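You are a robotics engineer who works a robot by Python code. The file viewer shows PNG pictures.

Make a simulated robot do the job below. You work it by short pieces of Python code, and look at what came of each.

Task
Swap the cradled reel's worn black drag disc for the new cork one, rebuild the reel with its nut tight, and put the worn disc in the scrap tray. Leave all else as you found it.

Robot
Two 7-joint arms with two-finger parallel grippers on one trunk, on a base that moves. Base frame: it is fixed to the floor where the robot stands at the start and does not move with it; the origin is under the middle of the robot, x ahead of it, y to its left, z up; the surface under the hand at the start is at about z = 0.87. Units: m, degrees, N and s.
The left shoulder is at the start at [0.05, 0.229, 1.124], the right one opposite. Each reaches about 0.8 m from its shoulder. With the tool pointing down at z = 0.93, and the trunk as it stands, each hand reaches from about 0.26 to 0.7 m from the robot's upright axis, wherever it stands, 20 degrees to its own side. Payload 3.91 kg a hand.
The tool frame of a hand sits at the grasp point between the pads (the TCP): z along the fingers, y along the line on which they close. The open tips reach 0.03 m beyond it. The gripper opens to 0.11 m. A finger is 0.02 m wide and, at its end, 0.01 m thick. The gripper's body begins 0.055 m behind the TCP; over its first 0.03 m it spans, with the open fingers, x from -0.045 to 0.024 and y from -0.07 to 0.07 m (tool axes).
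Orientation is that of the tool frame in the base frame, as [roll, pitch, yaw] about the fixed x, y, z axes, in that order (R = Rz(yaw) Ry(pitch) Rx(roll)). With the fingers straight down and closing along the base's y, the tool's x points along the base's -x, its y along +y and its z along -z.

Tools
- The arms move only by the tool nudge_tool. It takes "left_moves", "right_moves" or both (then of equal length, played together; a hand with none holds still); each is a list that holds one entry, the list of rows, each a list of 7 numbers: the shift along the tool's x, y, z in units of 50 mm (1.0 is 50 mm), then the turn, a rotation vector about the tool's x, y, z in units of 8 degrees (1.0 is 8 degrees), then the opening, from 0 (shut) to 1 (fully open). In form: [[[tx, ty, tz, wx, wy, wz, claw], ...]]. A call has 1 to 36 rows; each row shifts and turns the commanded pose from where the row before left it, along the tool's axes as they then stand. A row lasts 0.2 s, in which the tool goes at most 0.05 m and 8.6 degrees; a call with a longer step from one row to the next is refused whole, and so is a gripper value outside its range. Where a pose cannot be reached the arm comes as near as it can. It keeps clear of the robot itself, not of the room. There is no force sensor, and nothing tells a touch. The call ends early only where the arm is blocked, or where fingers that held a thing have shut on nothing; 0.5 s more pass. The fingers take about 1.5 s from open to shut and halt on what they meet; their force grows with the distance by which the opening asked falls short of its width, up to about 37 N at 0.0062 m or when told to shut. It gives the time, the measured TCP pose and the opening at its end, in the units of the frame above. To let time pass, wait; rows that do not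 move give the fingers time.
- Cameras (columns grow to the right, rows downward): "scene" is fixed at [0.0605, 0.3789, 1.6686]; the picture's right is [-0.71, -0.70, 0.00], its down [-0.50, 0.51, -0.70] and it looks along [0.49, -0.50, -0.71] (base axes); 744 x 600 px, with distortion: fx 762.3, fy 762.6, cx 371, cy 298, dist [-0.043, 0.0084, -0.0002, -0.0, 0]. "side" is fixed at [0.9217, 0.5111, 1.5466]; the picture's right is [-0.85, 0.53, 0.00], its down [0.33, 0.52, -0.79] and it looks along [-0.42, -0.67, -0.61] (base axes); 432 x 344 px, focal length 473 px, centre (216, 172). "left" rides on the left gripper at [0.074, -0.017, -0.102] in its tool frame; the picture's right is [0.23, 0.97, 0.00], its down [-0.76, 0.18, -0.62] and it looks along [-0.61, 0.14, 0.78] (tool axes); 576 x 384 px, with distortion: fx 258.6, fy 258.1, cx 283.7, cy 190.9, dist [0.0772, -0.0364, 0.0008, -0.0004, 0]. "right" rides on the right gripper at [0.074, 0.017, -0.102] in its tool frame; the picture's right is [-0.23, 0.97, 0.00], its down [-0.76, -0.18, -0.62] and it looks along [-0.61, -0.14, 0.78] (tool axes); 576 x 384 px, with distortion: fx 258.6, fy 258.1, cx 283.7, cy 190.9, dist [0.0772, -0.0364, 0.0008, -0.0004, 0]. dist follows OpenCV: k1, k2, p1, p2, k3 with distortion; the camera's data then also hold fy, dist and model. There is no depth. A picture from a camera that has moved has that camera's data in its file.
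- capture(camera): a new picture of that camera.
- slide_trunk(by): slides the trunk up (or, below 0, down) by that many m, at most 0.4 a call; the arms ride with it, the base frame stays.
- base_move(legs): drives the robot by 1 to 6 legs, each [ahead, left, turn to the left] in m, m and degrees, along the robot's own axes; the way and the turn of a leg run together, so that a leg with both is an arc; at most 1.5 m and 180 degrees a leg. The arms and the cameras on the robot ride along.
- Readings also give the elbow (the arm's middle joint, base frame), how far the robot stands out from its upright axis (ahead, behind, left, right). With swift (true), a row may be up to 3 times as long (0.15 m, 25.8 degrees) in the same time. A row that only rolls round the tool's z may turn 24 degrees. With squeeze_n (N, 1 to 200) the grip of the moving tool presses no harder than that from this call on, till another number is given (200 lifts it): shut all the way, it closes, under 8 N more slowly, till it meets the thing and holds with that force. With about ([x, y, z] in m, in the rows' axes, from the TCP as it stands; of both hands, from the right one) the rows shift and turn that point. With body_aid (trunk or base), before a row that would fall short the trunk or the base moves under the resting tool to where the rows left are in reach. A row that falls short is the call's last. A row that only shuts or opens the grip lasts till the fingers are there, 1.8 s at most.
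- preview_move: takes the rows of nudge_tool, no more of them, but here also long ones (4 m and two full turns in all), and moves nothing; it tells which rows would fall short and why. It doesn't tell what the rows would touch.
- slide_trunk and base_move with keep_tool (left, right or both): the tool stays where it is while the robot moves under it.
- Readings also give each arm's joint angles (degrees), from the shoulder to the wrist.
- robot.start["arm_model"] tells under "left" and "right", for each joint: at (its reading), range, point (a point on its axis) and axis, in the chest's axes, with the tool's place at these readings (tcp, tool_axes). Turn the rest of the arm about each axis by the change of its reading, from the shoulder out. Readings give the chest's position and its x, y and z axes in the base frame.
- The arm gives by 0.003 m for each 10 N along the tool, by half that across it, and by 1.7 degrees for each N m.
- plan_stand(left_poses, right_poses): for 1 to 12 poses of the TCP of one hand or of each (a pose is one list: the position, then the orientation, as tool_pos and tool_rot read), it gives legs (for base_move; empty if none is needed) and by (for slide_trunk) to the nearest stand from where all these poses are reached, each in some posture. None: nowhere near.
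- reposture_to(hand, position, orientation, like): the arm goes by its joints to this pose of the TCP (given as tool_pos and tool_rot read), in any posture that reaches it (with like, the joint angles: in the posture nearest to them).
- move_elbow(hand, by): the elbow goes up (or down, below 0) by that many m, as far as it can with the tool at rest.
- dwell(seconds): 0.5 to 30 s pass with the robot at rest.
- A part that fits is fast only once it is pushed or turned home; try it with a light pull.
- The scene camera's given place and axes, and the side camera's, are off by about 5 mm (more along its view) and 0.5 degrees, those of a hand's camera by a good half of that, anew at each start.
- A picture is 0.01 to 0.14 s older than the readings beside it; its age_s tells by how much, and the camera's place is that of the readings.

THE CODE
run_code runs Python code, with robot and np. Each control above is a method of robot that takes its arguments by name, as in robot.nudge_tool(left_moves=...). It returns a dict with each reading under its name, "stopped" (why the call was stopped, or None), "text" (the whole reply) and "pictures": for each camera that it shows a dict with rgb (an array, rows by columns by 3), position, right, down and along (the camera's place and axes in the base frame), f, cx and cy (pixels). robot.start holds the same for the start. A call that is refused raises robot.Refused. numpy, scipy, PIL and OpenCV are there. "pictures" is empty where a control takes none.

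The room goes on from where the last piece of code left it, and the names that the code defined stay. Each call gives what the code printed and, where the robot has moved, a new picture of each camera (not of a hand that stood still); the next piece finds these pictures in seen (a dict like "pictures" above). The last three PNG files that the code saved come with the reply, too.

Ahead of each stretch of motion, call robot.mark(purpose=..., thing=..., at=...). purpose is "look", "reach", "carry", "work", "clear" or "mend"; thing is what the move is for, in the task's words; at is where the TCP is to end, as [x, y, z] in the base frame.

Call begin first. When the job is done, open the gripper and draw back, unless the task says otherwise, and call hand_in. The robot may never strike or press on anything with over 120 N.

Request:
begin()

```text
The code runs in /workdir/runs/start0.
time: 0.0
left_tool_pos: [0.434, 0.182, 1.1614]
left_tool_rot: [-180.0, 0.0, -179.9]
left_finger_gap: 0.11
left_joint angles: [116.3, 39.5, -83.8, 93.0, -67.3, 111.0, -121.1]
left_elbow: [0.2758, 0.4114, 1.2377]
right_tool_pos: [0.3715, -0.1879, 1.1577]
right_tool_rot: [-180.0, 0.0, -180.0]
right_finger_gap: 0.1099
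right_joint angles: [110.7, 44.9, -72.2, 107.2, -64.1, 115.2, -109.4]
right_elbow: [0.266, -0.4339, 1.213]
trunk travel left (down, up): [-0.344, 0.159]
robot x, y, heading: [-0.003, -0.0031, -0.0]
stands out: [0.481, 0.295, 0.476, 0.502]
chest position: [0.0002, -0.0001, 1.1242]
chest axes: [[1.0, 0.0, 0.0], [0.0, 1.0, 0.0], [0.0, 0.0, 1.0]]
at 0 s; pictures: scene, right, left, side
```

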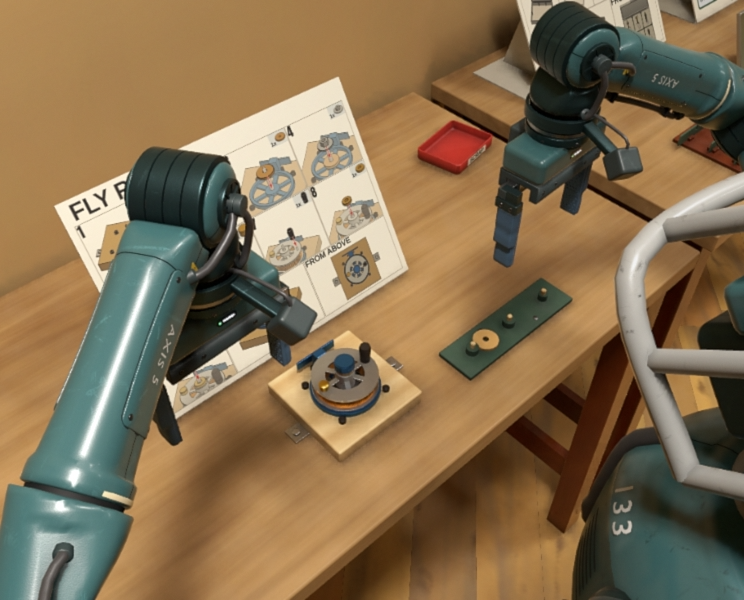

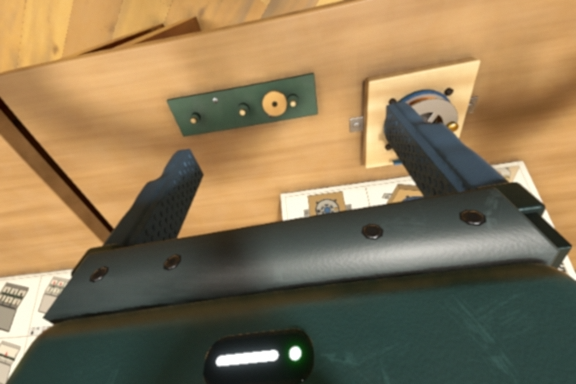

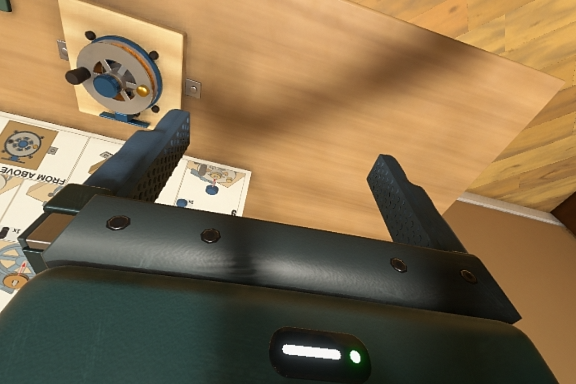

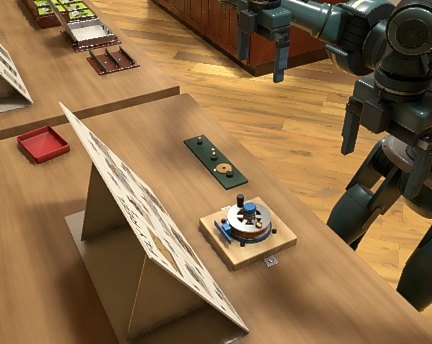

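```python
from PIL import Image
import cv2, json
print(robot.start.keys())
P=robot.start['pictures']
for k,v in P.items():
    print(k,{a:(b if a!='rgb' else b.shape) for a,b in v.items()})
def crop(p,box,s,name):
    im=Image.fromarray(p['rgb'] if isinstance(p,dict) else p).crop(box)
    im=im.resize((int(im.width*s),int(im.height*s)),Image.LANCZOS); im.save(name); return name
crop(P['scene'],(40,60,420,430),3.5,'a.png')
crop(P['scene'],(250,260,590,470),4,'b.png')
crop(P['left'],(0,0,280,290),4.5,'c.png')
print(robot.start['arm_model'])
```

```text
dict_keys(['stopped', 'text', 'time', 'left_tool_pos', 'left_tool_rot', 'left_finger_gap', 'left_joint angles', 'left_elbow', 'right_tool_pos', 'right_tool_rot', 'right_finger_gap', 'right_joint angles', 'right_elbow', 'trunk travel left (down, up)', 'robot x, y, heading', 'stands out', 'chest position', 'chest axes', 'pictures', 'arm_model'])
scene {'position': array([0.0605, 0.3789, 1.6686]), 'right': array([-0.7117, -0.7025,  0.    ]), 'down': array([-0.5   ,  0.5066, -0.7024]), 'along': array([ 0.4934, -0.4999, -0.7118]), 'f': 762.3, 'cx': 371.0, 'cy': 298.0, 'fy': 762.6, 'dist': array([-0.043 ,  0.0084, -0.0002, -0.    ,  0.    ]), 'model': 'radial', 'age_s': 0.136, 'rgb': (600, 744, 3)}
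right {'position': array([ 0.2973, -0.1698,  1.26  ]), 'right': array([0.2294, 0.9733, 0.0011]), 'down': array([ 0.761 , -0.18  ,  0.6234]), 'along': array([ 0.6069, -0.1422, -0.7819]), 'f': 258.6, 'cx': 283.7, 'cy': 190.9, 'fy': 258.1, 'dist': array([ 0.0772, -0.0364,  0.0008, -0.0004,  0.    ]), 'model': 'radial', 'age_s': 0.102, 'rgb': (384, 576, 3)}
left {'position': array([0.3617, 0.1651, 1.2646]), 'right': array([-0.2283,  0.9736, -0.0019]), 'down': array([0.7599, 0.1793, 0.6249]), 'along': array([ 0.6087,  0.1413, -0.7807]), 'f': 258.6, 'cx': 283.7, 'cy': 190.9, 'fy': 258.1, 'dist': array([ 0.0772, -0.0364,  0.0008, -0.0004,  0.    ]), 'model': 'radial', 'age_s': 0.121, 'rgb': (384, 576, 3)}
side {'position': array([0.9217, 0.5111, 1.5466]), 'right': array([-0.8472,  0.5313,  0.    ]), 'down': array([ 0.3255,  0.5189, -0.7904]), 'along': array([-0.42  , -0.6696, -0.6125]), 'f': 472.6, 'cx': 216.0, 'cy': 172.0, 'age_s': 0.126, 'rgb': (344, 432, 3)}
{'left': {'at': [116.32, 39.53, -83.84, 92.98, -67.25, 110.98, -121.07], 'range': [[-66.0, 170.0], [-23.0, 147.0], [-147.0, 147.0], [2.0, 144.0], [-164.0, 164.0], [-115.0, 115.0], [-172.0, 172.0]], 'point': [[0.05, 0.1646, 0.0], [0.05, 0.229, 0.0], [0.1143, 0.2882, 0.0318], [0.2747, 0.411, 0.1136], [0.3354, 0.3462, 0.1552], [0.4339, 0.1832, 0.2283], [0.434, 0.1832, 0.1733]], 'axis': [[0.0, -1.0, 0.0], [-0.4434, 0.0, 0.8963], [-0.6913, -0.6365, -0.342], [0.5021, -0.0828, -0.8608], [-0.483, 0.7989, -0.3585], [0.8557, 0.5174, 0.0002], [-0.0004, 0.0003, 1.0]], 'slides': [False, False, False, False, False, False, False], 'tcp': [0.434, 0.1832, 0.0383], 'tool_axes': [[-1.0, -0.0016, -0.0004], [-0.0016, 1.0, -0.0003], [0.0004, -0.0003, -1.0]]}, 'right': {'at': [110.75, 44.88, -72.23, 107.2, -64.15, 115.16, -109.43], 'range': [[-66.0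, 170.0], [-23.0, 147.0], [-147.0, 147.0], [2.0, 144.0], [-164.0, 164.0], [-115.0, 115.0], [-172.0, 172.0]], 'point': [[0.05, -0.1646, 0.0], [0.05, -0.229, 0.0], [0.1116, -0.2946, 0.0233], [0.2658, -0.4342, 0.0883], [0.3105, -0.3618, 0.1371], [0.3719, -0.1877, 0.2239], [0.3719, -0.1877, 0.1689]], 'axis': [[0.0, -1.0, 0.0], [0.3543, 0.0, -0.9351], [0.6627, -0.7056, 0.2511], [-0.5388, -0.2163, 0.8142], [0.3009, 0.8533, 0.4258], [-0.943, 0.3327, -0.0001], [0.0003, 0.0006, -1.0]], 'slides': [False, False, False, False, False, False, False], 'tcp': [0.3719, -0.1876, 0.0339], 'tool_axes': [[-1.0, 0.0, -0.0003], [0.0, 1.0, 0.0006], [0.0003, 0.0006, -1.0]]}}
at 0 s; pictures: a.png, b.png, c.png
```

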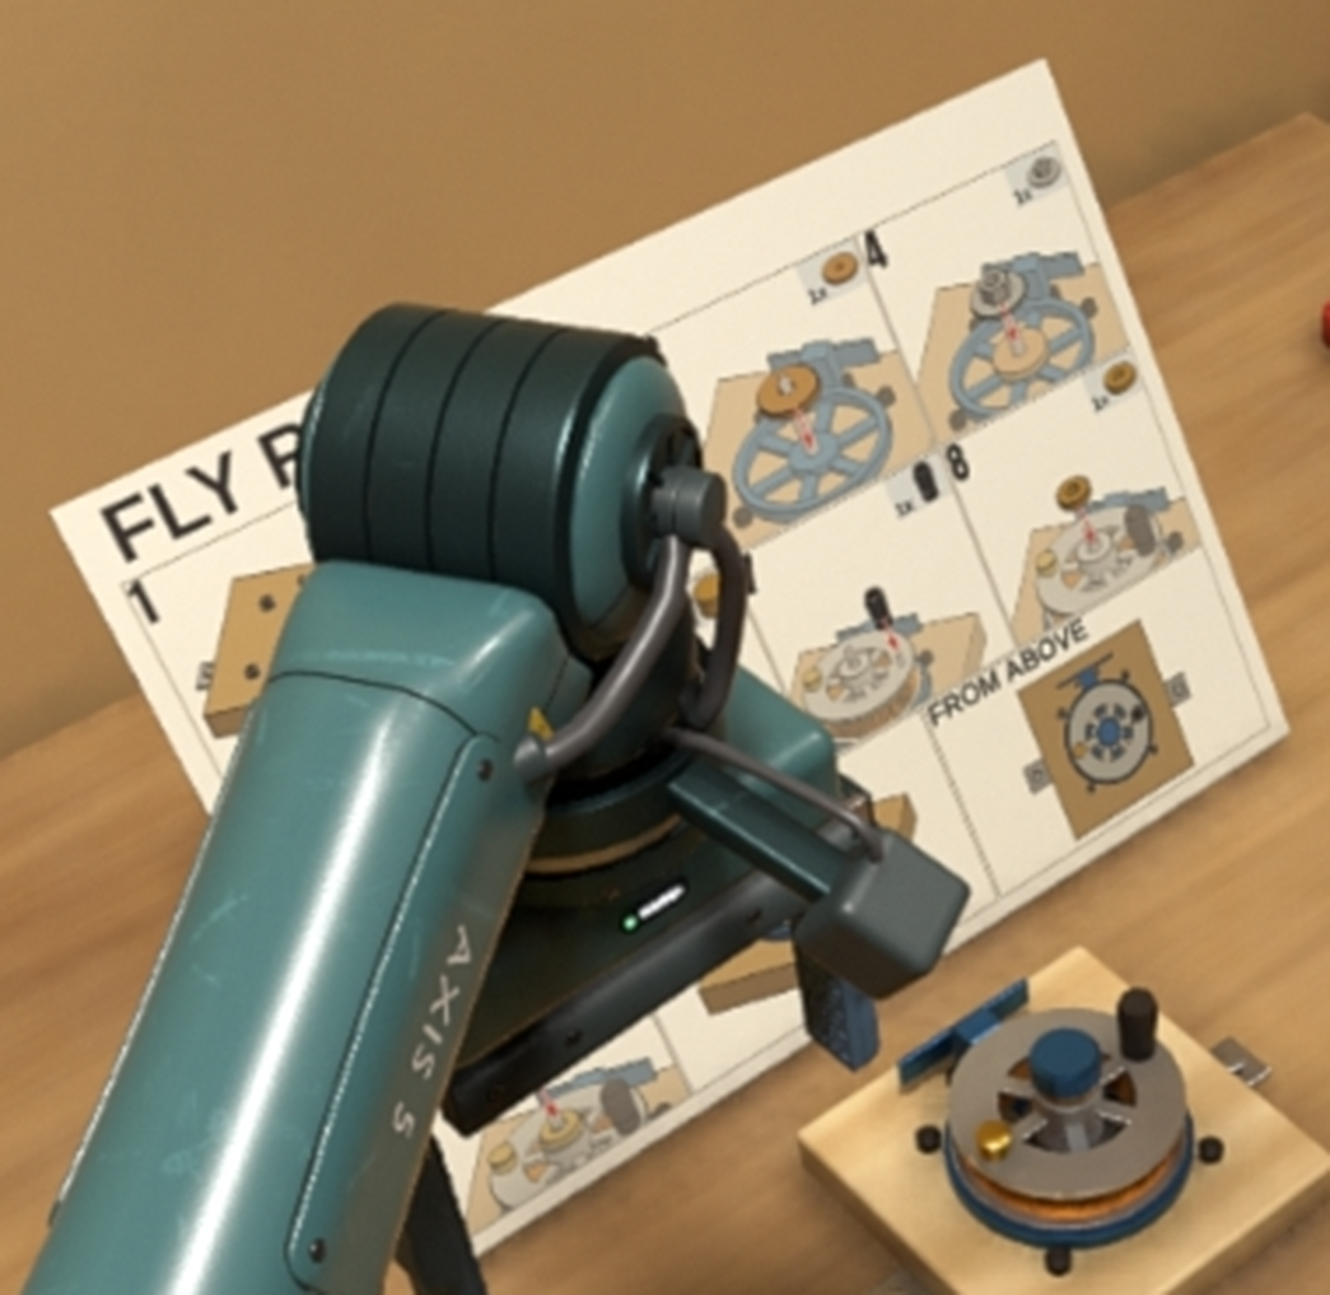

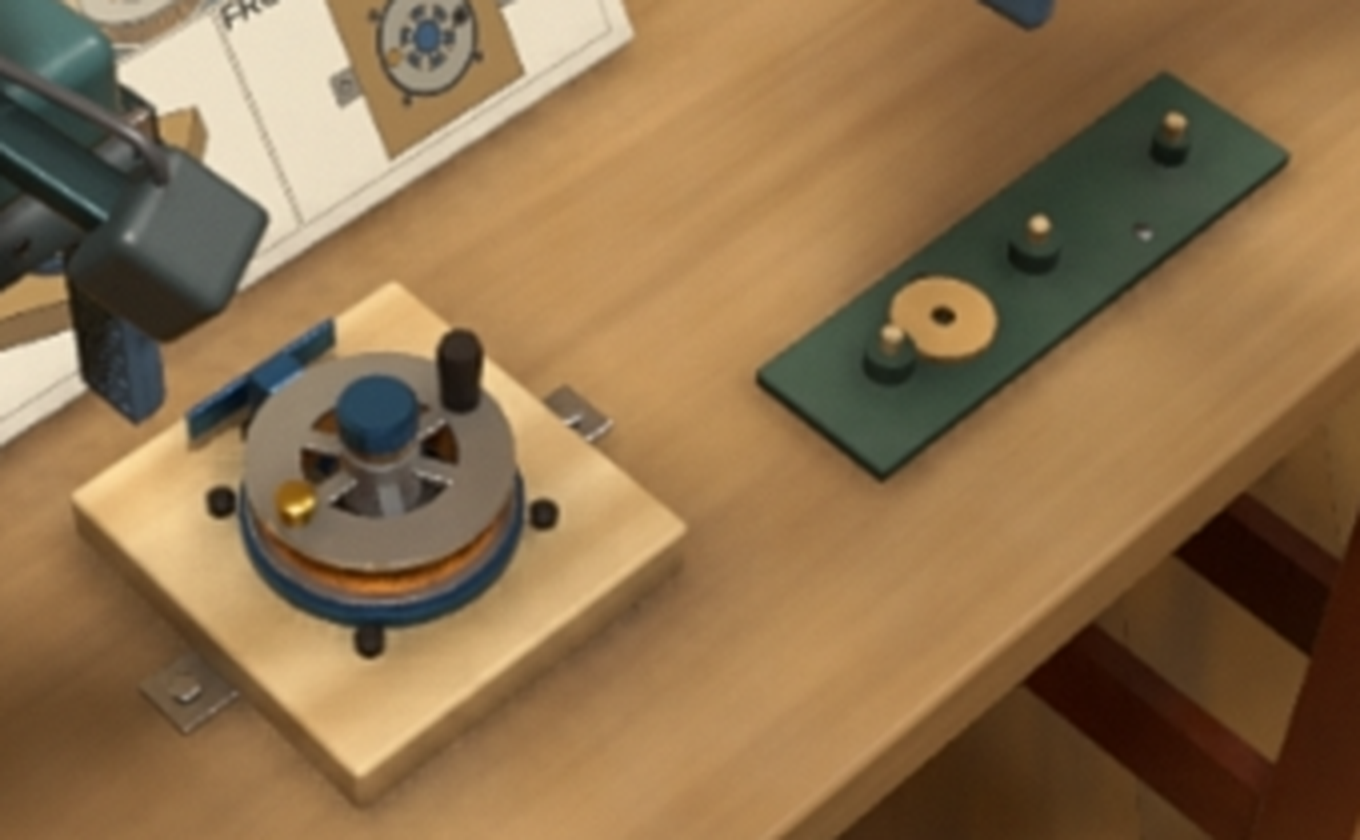

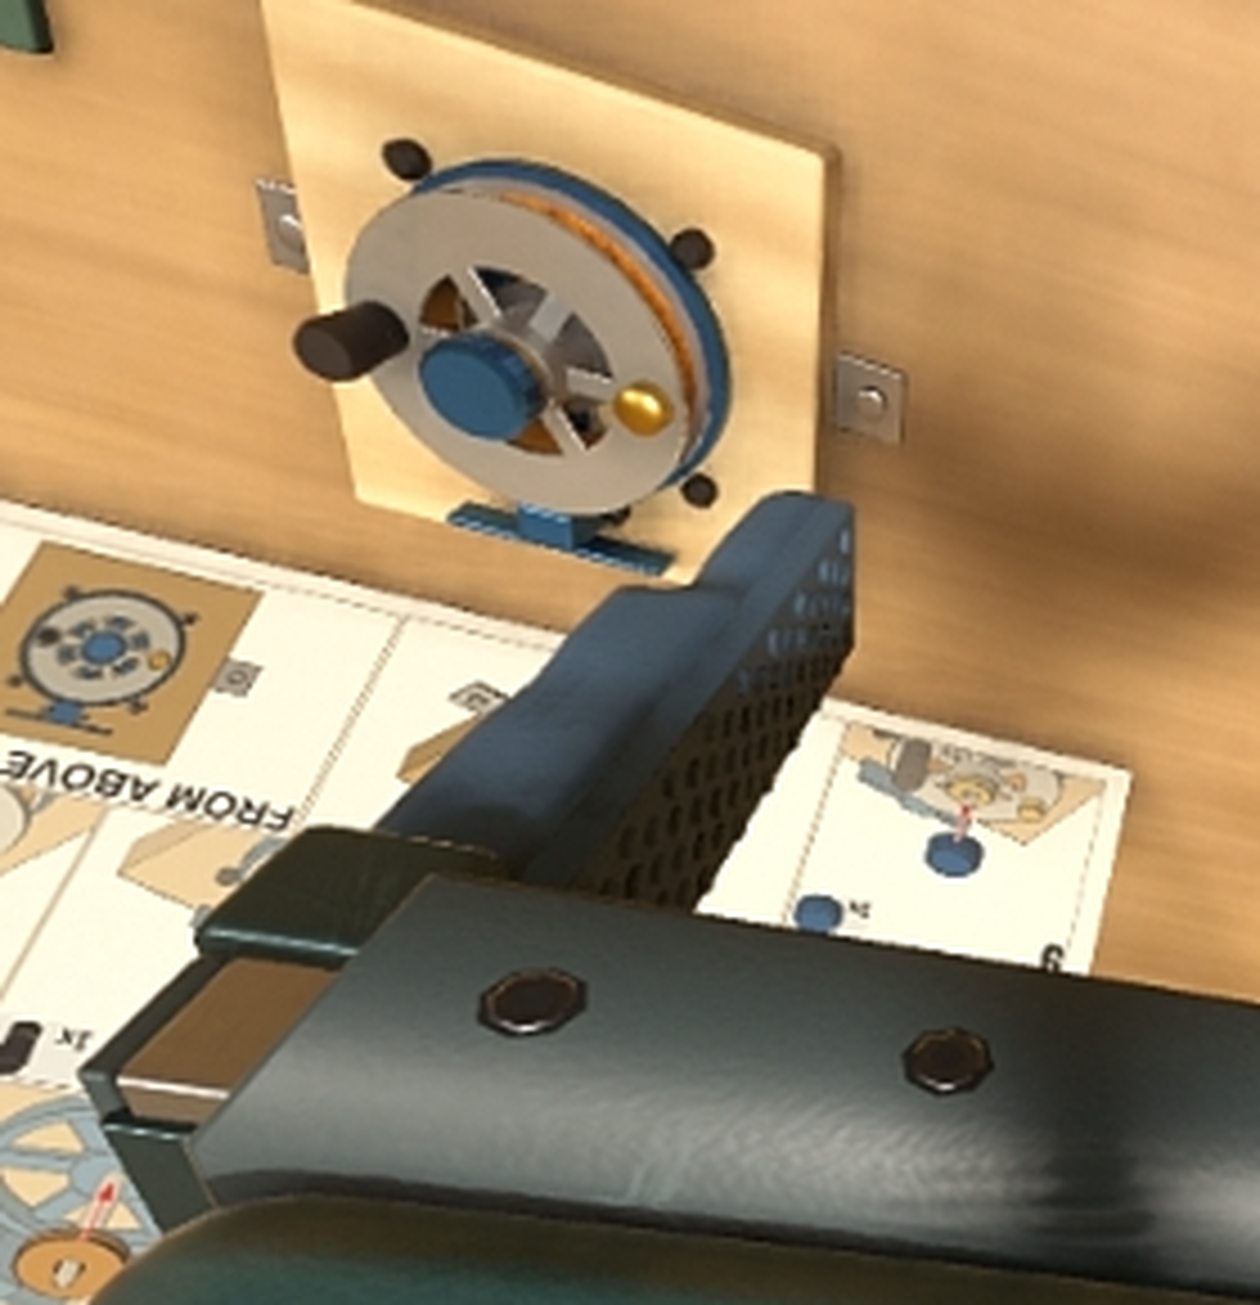

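```python
from scipy.spatial.transform import Rotation as Rot
def KD(p):
    K=np.array([[p['f'],0,p['cx']],[0,p.get('fy',p['f']),p['cy']],[0,0,1.]])
    return K,np.array(p.get('dist',np.zeros(5)),float)
def Rc(p):
    M=np.array([p['right'],p['down'],p['along']]).T
    u,s,vt=np.linalg.svd(M); return u@vt
def ray(p,uv):
    K,D=KD(p)
    x=cv2.undistortPointsIter(np.array([[uv]],float),K,D,None,None,(3,50,1e-9))[0,0]
    d=Rc(p)@np.array([x[0],x[1],1]); return np.array(p['position']),d/np.linalg.norm(d)
def onz(p,uv,z):
    o,d=ray(p,uv); return o+d*(z-o[2])/d[2]
def proj(p,X):
    K,D=KD(p); X=np.atleast_2d(np.array(X,float))
    Y=(X-np.array(p['position']))@Rc(p)
    return cv2.projectPoints(Y,np.zeros(3),np.zeros(3),K,D)[0][:,0]
def tri(*obs):
    A=np.zeros((3,3));b=np.zeros(3);rs=[]
    for p,uv in obs:
        o,d=ray(p,uv);M=np.eye(3)-np.outer(d,d);A+=M;b+=M@o;rs.append((o,M))
    X=np.linalg.solve(A,b); return X.round(4),[round(float(np.linalg.norm(M@(X-o))),4) for o,M in rs]
np.set_printoptions(precision=4,suppress=True)
def stack(cam,n=6):
    ps=[robot.capture(camera=cam)['pictures'][cam] for i in range(n)]
    p=dict(ps[-1]); p['rgb']=np.mean([q['rgb'].astype(float) for q in ps],0).round().astype(np.uint8); return p
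S0={c:stack(c) for c in ['scene','side','left','right']}
crop(S0['side'],(170,120,310,280),8,'a.png')
crop(S0['right'],(150,50,330,150),8,'b.png')
crop(S0['right'],(340,45,500,185),8,'c.png')
```

```text
at 0 s; pictures: a.png, b.png, c.png
```

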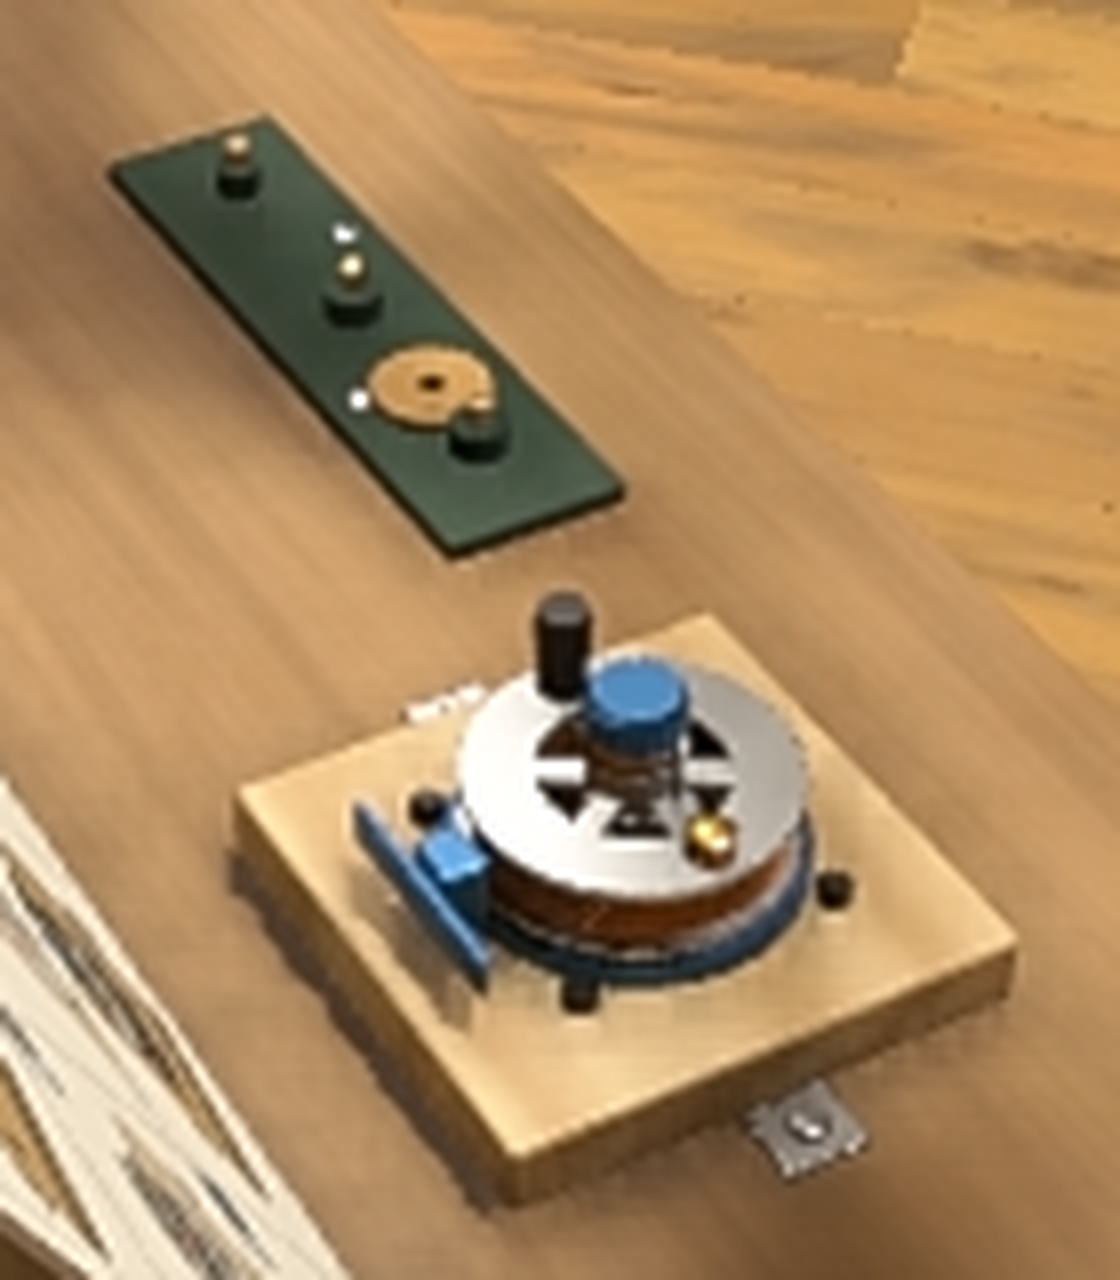

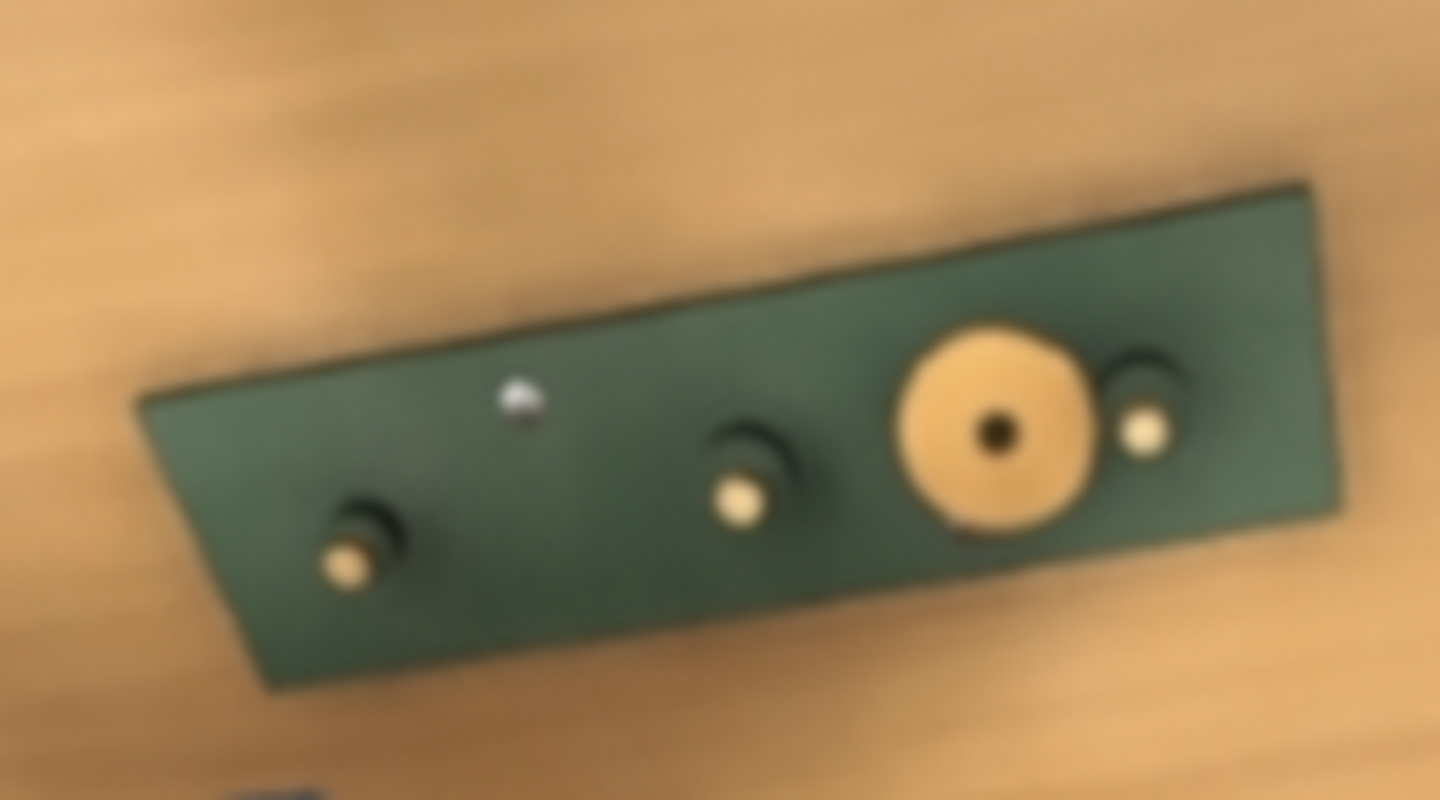

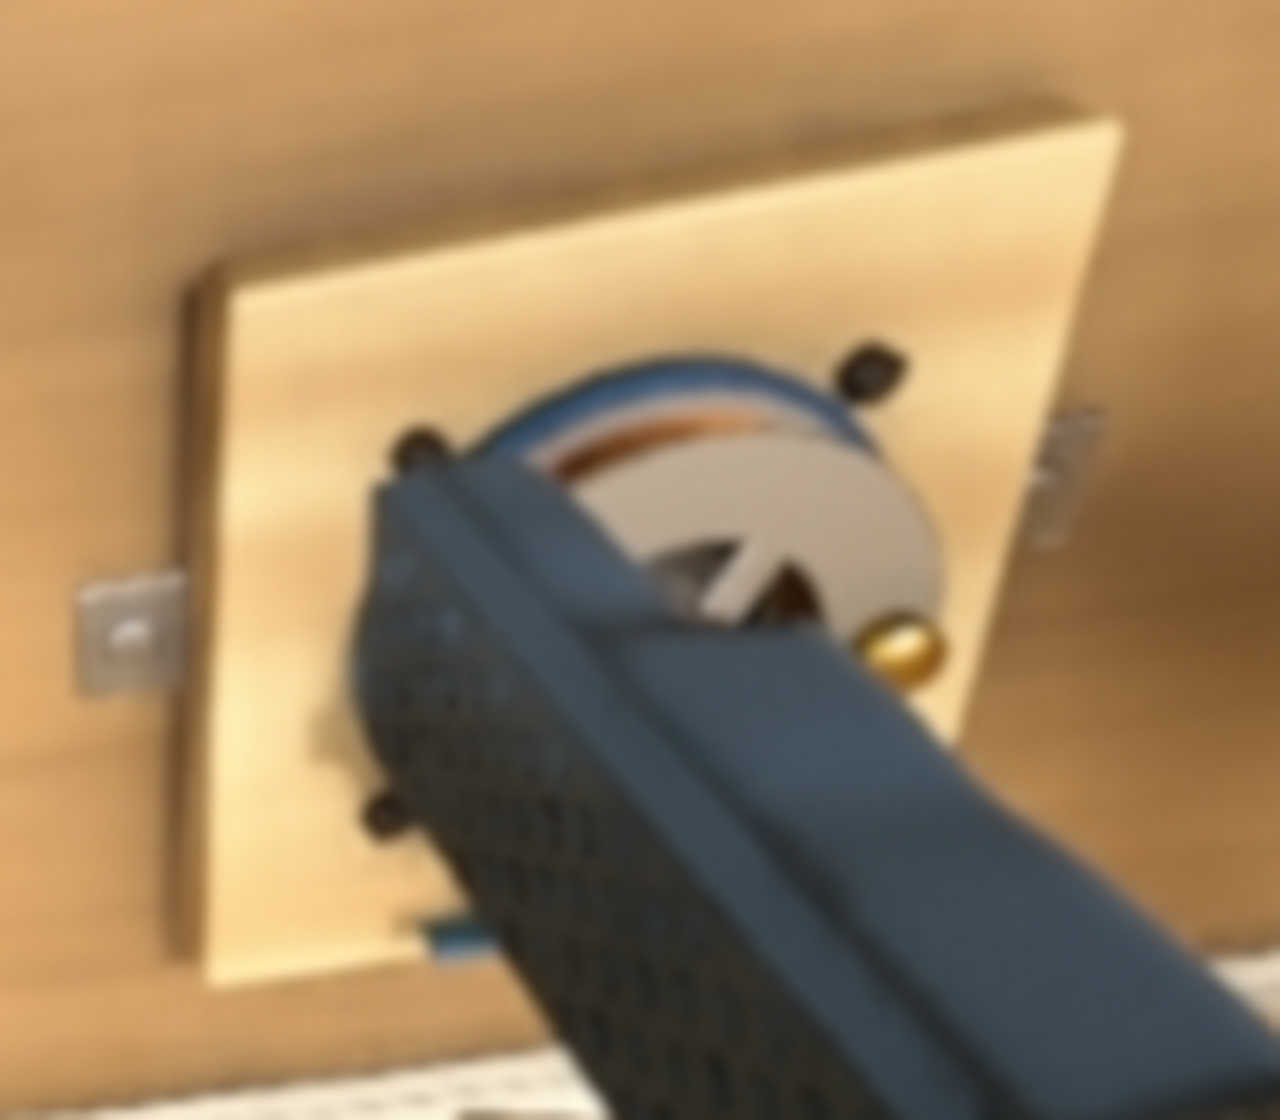

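```python
def cp(x0,y0,s): return lambda X,Y:(x0+X/s-.5,y0+Y/s-.5)
sc=cp(250,260,4); sd=cp(170,120,8); r1=cp(150,50,8); r2=cp(340,45,8); l1=cp(0,0,4.5)
F={
'c++':{'scene':sc(72,497),'side':sd(515,1157)},
'c+-':{'scene':sc(393,283),'side':sd(236,793),'right':r2(208,987),'left':l1(357,497)},
'c--':{'scene':sc(686,526),'side':sd(708,614),'right':r2(232,296)},
'c-+':{'scene':sc(360,770),'side':sd(1018,944),'right':r2(1124,120),'left':l1(826,155)},
'nut':{'scene':sc(377,402),'side':sd(637,688),'left':l1(470,392)},
'handle':{'scene':sc(460,345),'side':sd(563,608),'left':l1(325,350)},
'brass':{'scene':sc(295,500),'side':sd(710,838),'left':l1(641,407),'right':r2(902,650)},
'p1':{'scene':sc(891,333),'side':sd(480,405),'right':r1(1144,431)},
'p2':{'scene':sc(1039,224),'side':sd(351,265),'right':r1(738,500)},
'p3':{'scene':sc(1175,121),'side':sd(238,146),'right':r1(345,567)},
'cork':{'scene':sc(943,316),'side':sd(431,383),'right':r1(997,433)},
'm++':{'scene':sc(757,376),'side':sd(452,550),'right':r1(1342,512)},
'm+-':{'scene':sc(1165,71),'side':sd(108,168),'right':r1(268,693)},
'm--':{'scene':sc(1290,155),'side':sd(268,116),'right':r1(137,402)},
'm-+':{'scene':sc(882,472),'side':sd(625,487),'right':r1(1308,186)},
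}
for k,o in F.items():
    print(k,tri(*[(S0[c],uv) for c,uv in o.items()]), tri(*[(S0[c],uv) for c,uv in o.items() if c in('scene','side')])[0])
print('tray',tri((S0['scene'],(454,142)),(S0['side'],(43,141))))
for n,a,b in [('sheet top right',(339,77),(60,102)),('sheet top left',(55,206),(147,256)),('sheet bot left',(176,418),(249,332))]:
    print(n,tri((S0['scene'],a),(S0['side'],b)))
print(onz(S0['scene'],(408,270),.872))
crop(S0['scene'],(290,325,400,430),11,'a.png')
crop(S0['scene'],(225,90,395,280),7,'b.png')
crop(S0['left'],(55,20,175,135),10,'c.png')
```

```text
c++ (array([0.5873, 0.0373, 0.887 ]), [0.0016, 0.0016]) [0.5873 0.0373 0.887 ]
c+- (array([ 0.577 , -0.0945,  0.8876]), [0.0069, 0.0046, 0.0081, 0.0032]) [ 0.58   -0.1006  0.8869]
c-- (array([ 0.4338, -0.0878,  0.8901]), [0.0053, 0.006, 0.0091]) [ 0.4377 -0.0935  0.8867]
c-+ (array([0.4417, 0.0509, 0.8893]), [0.0077, 0.0064, 0.0088, 0.0053]) [0.4459 0.0441 0.8859]
nut (array([ 0.5099, -0.025 ,  0.9429]), [0.0046, 0.0013, 0.0059]) [ 0.5102 -0.0278  0.9441]
handle (array([ 0.508 , -0.0594,  0.9422]), [0.0051, 0.0012, 0.0063]) [ 0.5083 -0.0621  0.9438]
brass (array([0.5082, 0.0123, 0.9255]), [0.0069, 0.0059, 0.0037, 0.0092]) [0.5123 0.0062 0.9238]
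p1 (array([ 0.4375, -0.1942,  0.8923]), [0.0066, 0.0052, 0.0092]) [ 0.441  -0.2003  0.89  ]
p2 (array([ 0.4331, -0.2699,  0.8921]), [0.0063, 0.0052, 0.0098]) [ 0.4363 -0.2767  0.8905]
p3 (array([ 0.4293, -0.3458,  0.8907]), [0.0071, 0.0039, 0.0093]) [ 0.4321 -0.3515  0.8905]
cork (array([ 0.4357, -0.2216,  0.8809]), [0.0062, 0.0054, 0.0095]) [ 0.4391 -0.2283  0.8785]
m++ (array([ 0.4675, -0.1614,  0.8743]), [0.0057, 0.0054, 0.0089]) [ 0.4709 -0.1678  0.8714]
m+- (array([ 0.4569, -0.3823,  0.8714]), [0.0077, 0.0034, 0.0093]) [ 0.4594 -0.3882  0.8714]
m-- (array([ 0.398 , -0.3781,  0.8724]), [0.007, 0.005, 0.0104]) [ 0.4008 -0.3855  0.8714]
m-+ (array([ 0.4097, -0.1588,  0.8747]), [0.0058, 0.0063, 0.0098]) [ 0.4136 -0.1653  0.8713]
tray (array([ 0.7679, -0.5487,  0.8895]), [0.0039, 0.0039])
sheet top right (array([ 0.7633, -0.2689,  1.1316]), [0.0038, 0.0038])
sheet top left (array([0.7903, 0.1495, 1.1315]), [0.0004, 0.0004])
sheet bot left (array([0.6378, 0.1526, 0.8692]), [0.0062, 0.0062])
[ 0.6147 -0.2628  0.872 ]
at 0 s; pictures: a.png, b.png, c.png
```

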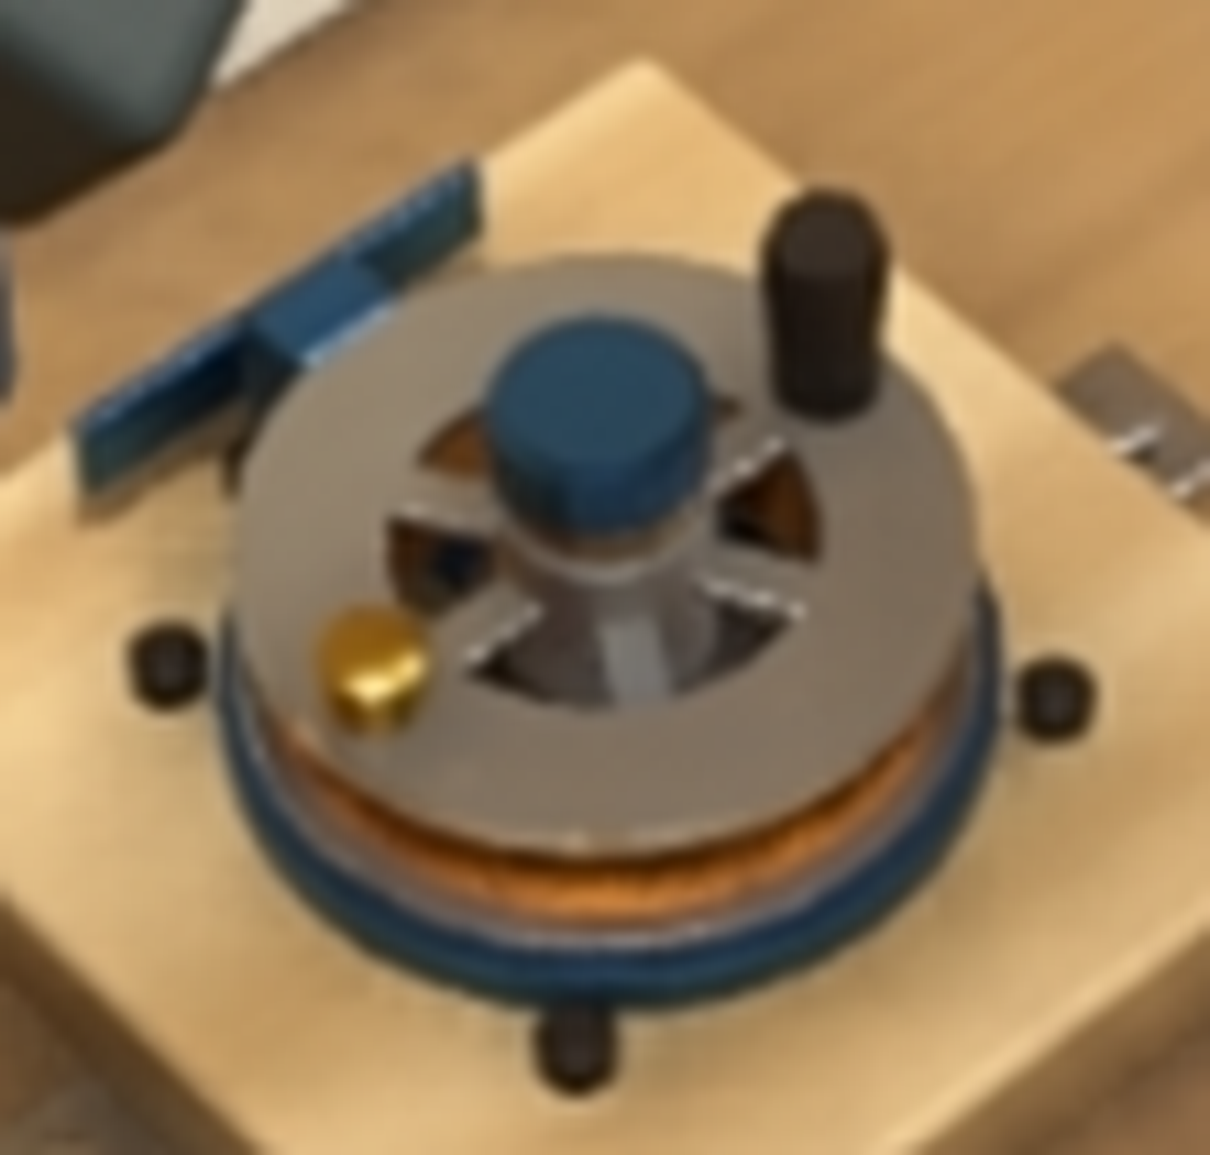

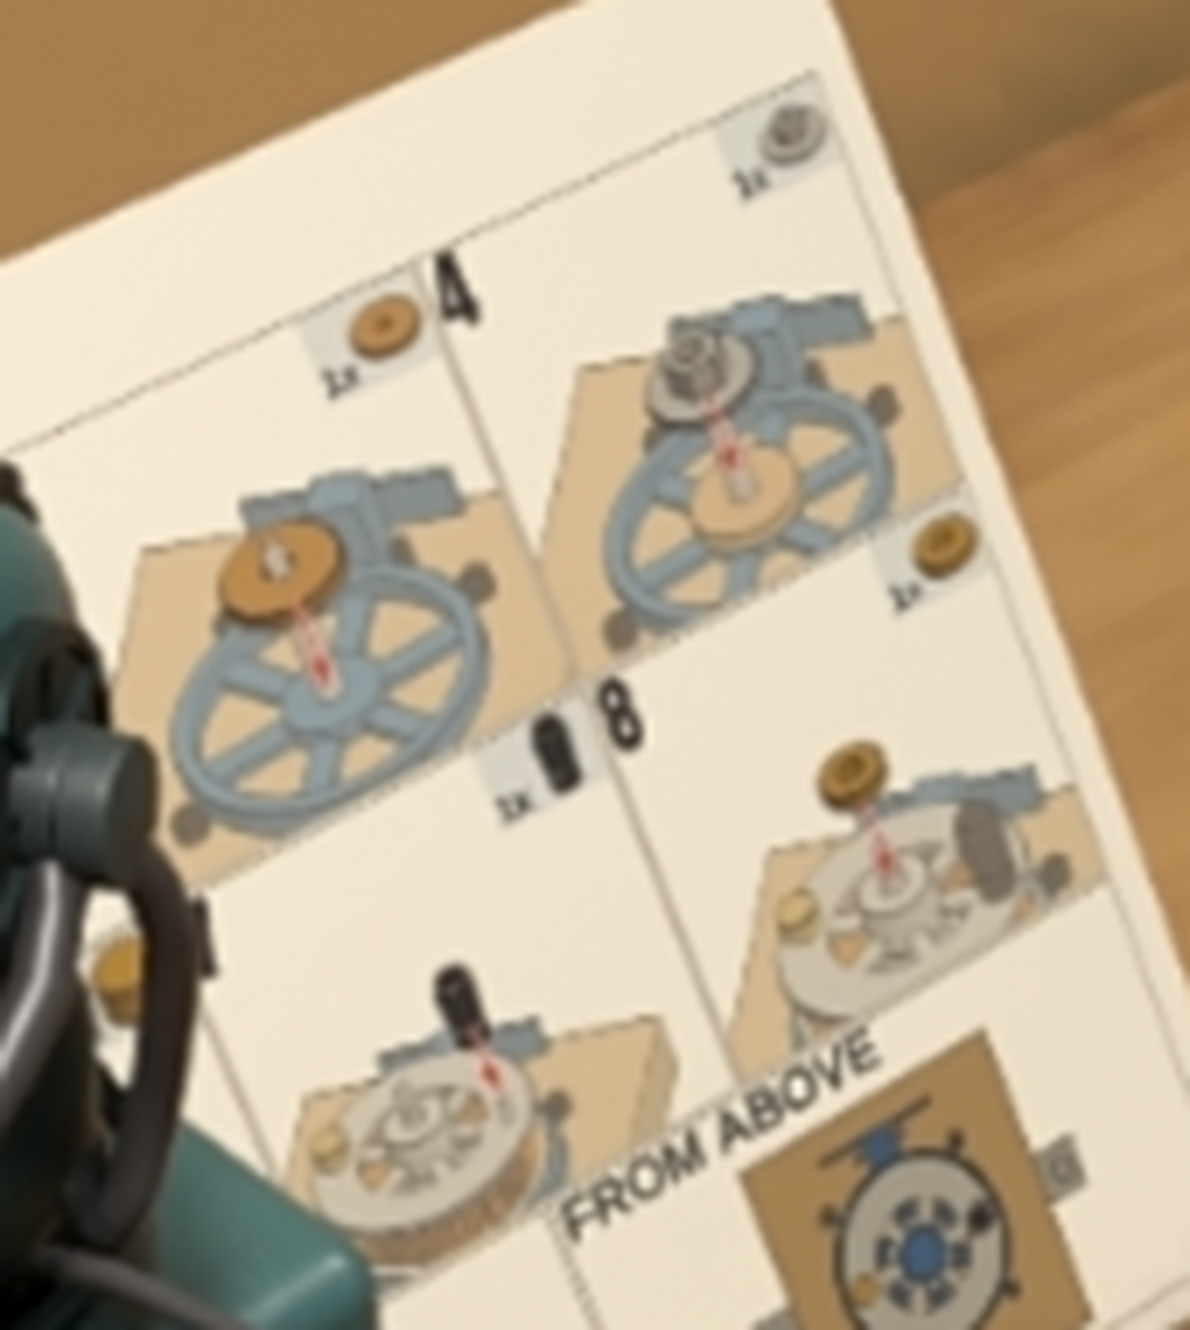

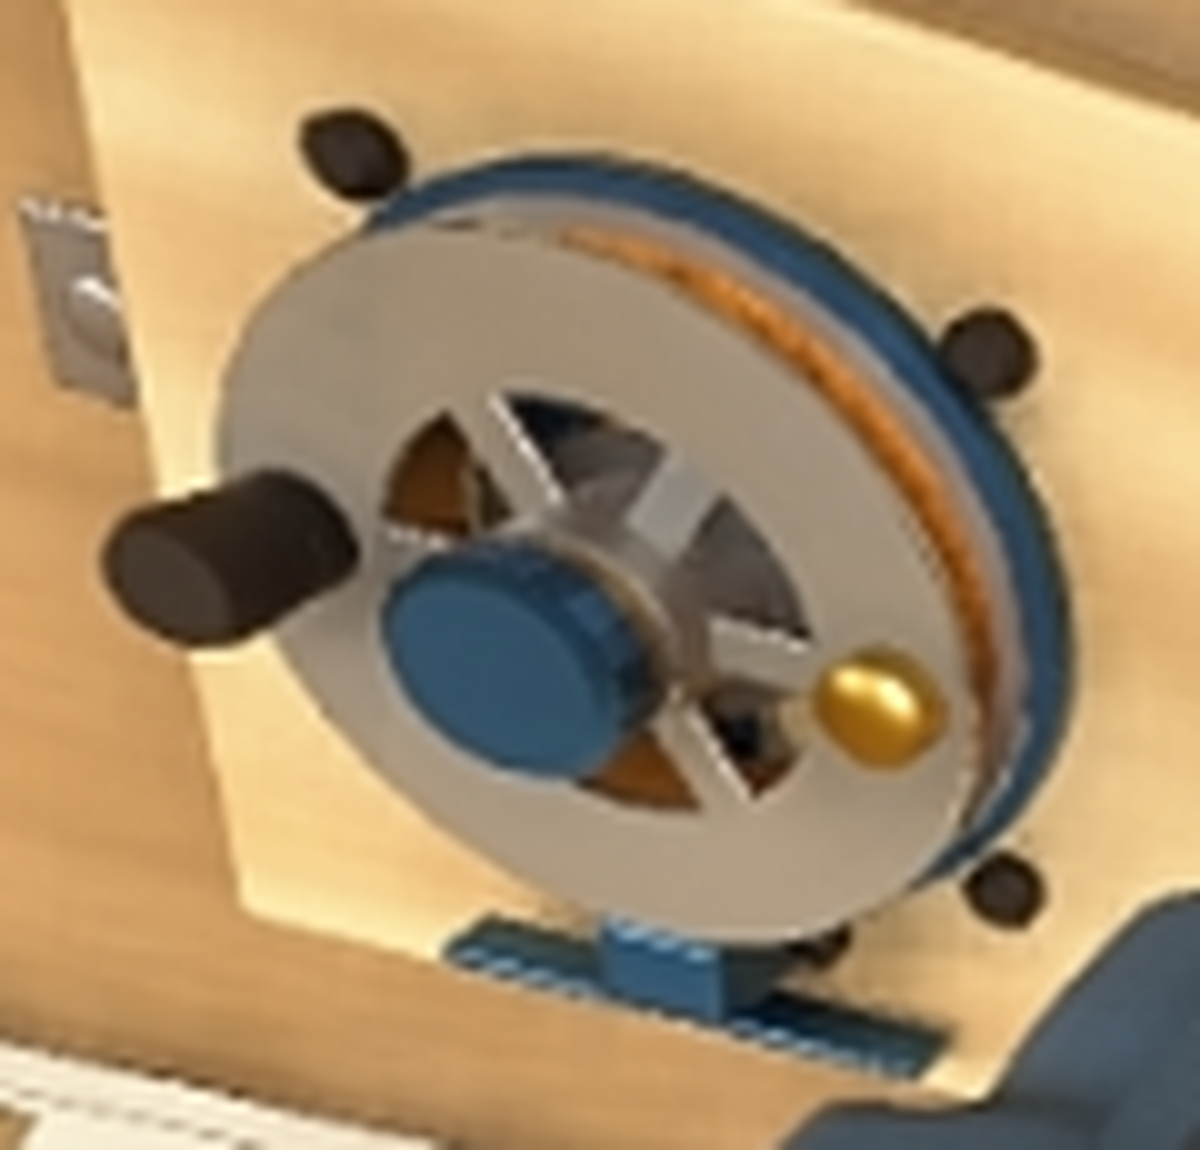

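```python
import pickle
def Rdown(yaw): return Rot.from_euler('xyz',[180,0,yaw],degrees=True)
st=robot.start
CMD={'left':dict(p=np.array([0.4342,0.1826,1.162]),R=Rdown(180),g=0.11,yaw=180.),
     'right':dict(p=np.array([0.3717,-0.1877,1.158]),R=Rdown(180),g=0.11,yaw=180.)}
LOG=[]
def rows_from(h,poses):
    p,R=CMD[h]['p'],CMD[h]['R'];rows=[]
    for q,Q,g in poses:
        t=R.inv().apply(np.array(q)-p)/0.05; w=np.degrees((R.inv()*Q).as_rotvec())/8
        w[np.abs(w)<1e-7]=0; t[np.abs(t)<1e-8]=0
        rows.append([float(a) for a in (*t,*w,np.clip(g/0.11,0,1))]); p,R=np.array(q),Q
    return rows
def ease(n,k=0.7):
    s=np.arange(1,n+1)/n; return (1-k)*s+k*(3*s*s-2*s**3)
def path(h,pts,n,yaw=None,g=None,ywin=(0,1),gwin=(0,1),rnd=0.03,k=0.7):
    """poses along a polyline with rounded corners, tool pointing down"""
    c=CMD[h]; P=[c['p']]+[np.array(q,float) for q in pts]; D=[P[0]]
    for i in range(1,len(P)-1):
        a,b=P[i-1]-P[i],P[i+1]-P[i]; la,lb=np.linalg.norm(a),np.linalg.norm(b)
        A=P[i]+a/la*min(rnd,la*.5);B=P[i]+b/lb*min(rnd,lb*.5)
        for t in np.linspace(0,1,12): D.append((1-t)**2*A+2*t*(1-t)*P[i]+t*t*B)
    D.append(P[-1]);D=np.array(D);L=np.r_[0,np.cumsum(np.linalg.norm(np.diff(D,axis=0),axis=1))]
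    yaw=c['yaw'] if yaw is None else yaw; g=c['g'] if g is None else g; out=[]
    for s in ease(n,k):
        q=np.array([np.interp(s*L[-1],L,D[:,j]) for j in range(3)]) if L[-1]>0 else D[0]
        sy=np.clip((s-ywin[0])/(ywin[1]-ywin[0]),0,1); sg=np.clip((s-gwin[0])/(gwin[1]-gwin[0]),0,1)
        out.append((q,Rdown(c['yaw']+(yaw-c['yaw'])*sy),c['g']+(g-c['g'])*sg))
    return out
def fk(h,r):
    m=st['arm_model'][h]; q=np.array(r[h+'_joint angles'])-np.array(m['at'])
    p=np.array(m['tcp']);A=np.array(m['tool_axes']).T
    for i in range(6,-1,-1):
        ax=np.array(m['axis'][i]);ax/=np.linalg.norm(ax);Q=Rot.from_rotvec(ax*np.radians(q[i]));o=np.array(m['point'][i])
        p=o+Q.apply(p-o);A=Q.as_matrix()@A
    C=np.array(r['chest axes']).T
    return np.array(r['chest position'])+C@p,C@A
def report(h,r):
    c=CMD[h]; Rm=Rot.from_euler('xyz',r[h+'_tool_rot'],degrees=True)
    print(h,'t',r['time'],'stop',r['stopped'],'cmd',c['p'],'yaw %.1f'%c['yaw'],'| meas-cmd mm',((np.array(r[h+'_tool_pos'])-c['p'])*1e3).round(1),'fk-cmd',((fk(h,r)[0]-c['p'])*1e3).round(1),
          'rot err',np.degrees((Rm*c['R'].inv()).as_rotvec()).round(2),'gap',r[h+'_finger_gap'],'q',list(r[h+'_joint angles']),'chest',r['chest position'])
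def go(left=None,right=None,**kw):
    a={};H={}
    for h,ps in(('left',left),('right',right)):
        if ps is not None: a[h+'_moves']=[rows_from(h,ps)];H[h]=ps
    r=robot.nudge_tool(**a,**kw)
    for h,ps in H.items():
        c=CMD[h]
        for q,Q,g in ps:
            x=Q.apply([0,1,0]); y=np.degrees(np.arctan2(x[1],x[0]))+90
            c['yaw']+=(y-c['yaw']+180)%360-180
        c['p'],c['R'],c['g']=np.array(ps[-1][0],float),ps[-1][1],ps[-1][2]
        report(h,r)
    if r['stopped']: print(r['text'])
    LOG.append(({h:dict(CMD[h]) for h in CMD},{k:v for k,v in r.items() if k!='pictures'}))
    global last; last=r
    return r
def prev(h,ps):
    r=robot.preview_move(**{h+'_moves':[rows_from(h,ps)]}); print(r['text']); return r
ps=path('left',[[0.508,-0.022,0.965]],10,yaw=142,g=0.04)
ps+= [(ps[-1][0],Rdown(142+20*i),0.04) for i in range(1,19)]
r=prev('left',ps)
for c in ['left','right']: print({a:b for a,b in S0[c].items() if a!='rgb'})
print(robot.capture(camera='left')['text'])
print(robot.plan_stand(right_poses=[[0.765,-0.545,0.93,180,0,180]]))
```

```text
left hand would fall short: row 28 (row 28: joint 3, 7 at its end (1 is at the shoulder); short by 0.002 m and 11.0 degrees; another posture of the arm reaches the last pose; with body_aid the robot looks for a place from which the rows are in reach)
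{'position': array([0.3617, 0.1651, 1.2646]), 'right': array([-0.2283,  0.9736, -0.0019]), 'down': array([0.7599, 0.1793, 0.6249]), 'along': array([ 0.6087,  0.1413, -0.7807]), 'f': 258.6, 'cx': 283.7, 'cy': 190.9, 'fy': 258.1, 'dist': array([ 0.0772, -0.0364,  0.0008, -0.0004,  0.    ]), 'model': 'radial', 'age_s': 0.121}
{'position': array([ 0.2973, -0.1698,  1.26  ]), 'right': array([0.2294, 0.9733, 0.0011]), 'down': array([ 0.761 , -0.18  ,  0.6234]), 'along': array([ 0.6069, -0.1422, -0.7819]), 'f': 258.6, 'cx': 283.7, 'cy': 190.9, 'fy': 258.1, 'dist': array([ 0.0772, -0.0364,  0.0008, -0.0004,  0.    ]), 'model': 'radial', 'age_s': 0.102}
taken
{'stopped': None, 'text': 'legs: [[0.15, -0.225, 0.0], [0.0, 0.0, 15.0]]\nby: 0.0', 'legs': [[0.15, -0.225, 0.0], [0.0, 0.0, 15.0]], 'by': 0.0, 'pictures': {}}
at 0 s; pictures: scene, side
```

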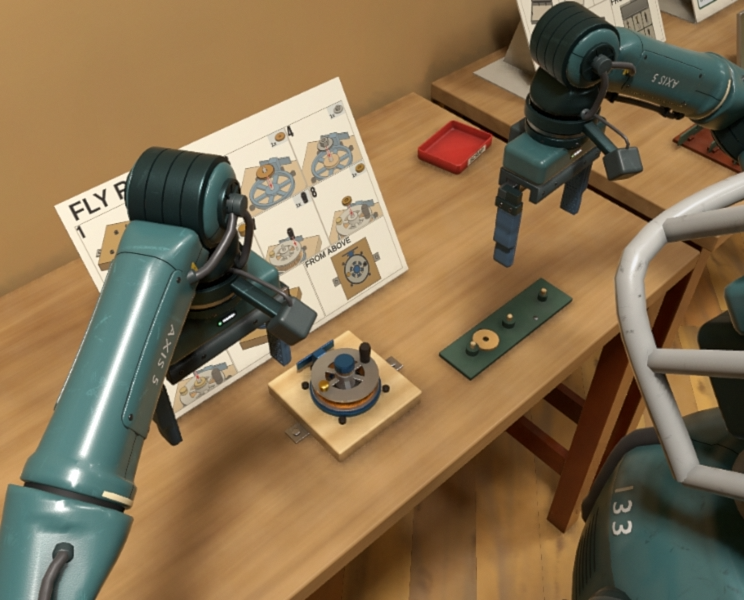

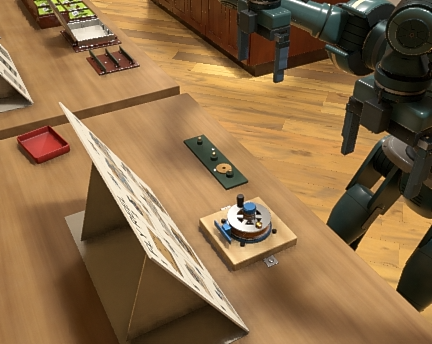

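```python
print('screws',tri((S0['side'],sd(358,399)),(S0['right'],r1(962,530))),onz(S0['side'],sd(358,399),.873),tri((S0['side'],sd(343,234)),(S0['scene'],sc(1143,232))))
for yaw in (180,225,270):
  L=path('left',[[0.436,-0.222,1.0],[0.436,-0.222,0.903]],20,yaw=yaw,g=0.05)
  Rr=path('right',[[0.36,-0.50,1.08]],20,yaw=180,g=0.05)
  print(yaw,robot.preview_move(left_moves=[rows_from('left',L)],right_moves=[rows_from('right',Rr)])['text'])
print(robot.plan_stand(left_poses=[[0.436,-0.222,0.903,180,0,-90],[0.436,-0.222,1.0,180,0,-90],[0.508,-0.022,0.965,180,0,180],[0.45,0.2,0.903,180,0,180]]))
crop(S0['scene'],(470,100,660,290),6,'a.png')
crop(S0['side'],(320,60,432,170),9,'b.png')
crop(S0['scene'],(400,100,510,190),10,'c.png')
```

```text
screws (array([ 0.4537, -0.2321,  0.8703]), [0.0063, 0.0063]) [ 0.458 -0.236  0.873] (array([ 0.416 , -0.3147,  0.8722]), [0.0025, 0.0025])
180 left hand would fall short: row 15, 16 (row 15: joint 2 at its end (1 is at the shoulder); short by 0.026 m and 0.0 degrees; no clear posture reaches the last pose from here; it does with the base 0.0 m ahead and -0.1 to the left; it does with the tool turned by [-15.0, 0.0, 0.0] degrees about the base axes; with body_aid the robot looks for a place from which the rows are in reach)
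225 left hand would fall short: row 15, 16 (row 15: joint 2 at its end (1 is at the shoulder); short by 0.026 m and 2.0 degrees; no clear posture reaches the last pose from here; it does with the base 0.0 m ahead and -0.1 to the left; it does with the tool turned by [-11.0, -11.0, 0.0] degrees about the base axes; with body_aid the robot looks for a place from which the rows are in reach)
270 left hand would fall short: row 15, 16 (row 15: joint 2 at its end (1 is at the shoulder); short by 0.026 m and 4.0 degrees; no clear posture reaches the last pose from here; it does with the base 0.0 m ahead and -0.1 to the left; it does with the tool turned by [-11.0, -11.0, 0.0] degrees about the base axes; with body_aid the robot looks for a place from which the rows are in reach)
{'stopped': None, 'text': 'legs: [[0.15, -0.075, 0.0]]\nby: 0.0', 'legs': [[0.15, -0.075, 0.0]], 'by': 0.0, 'pictures': {}}
at 0 s; pictures: scene, side, a.png, b.png, c.png
```

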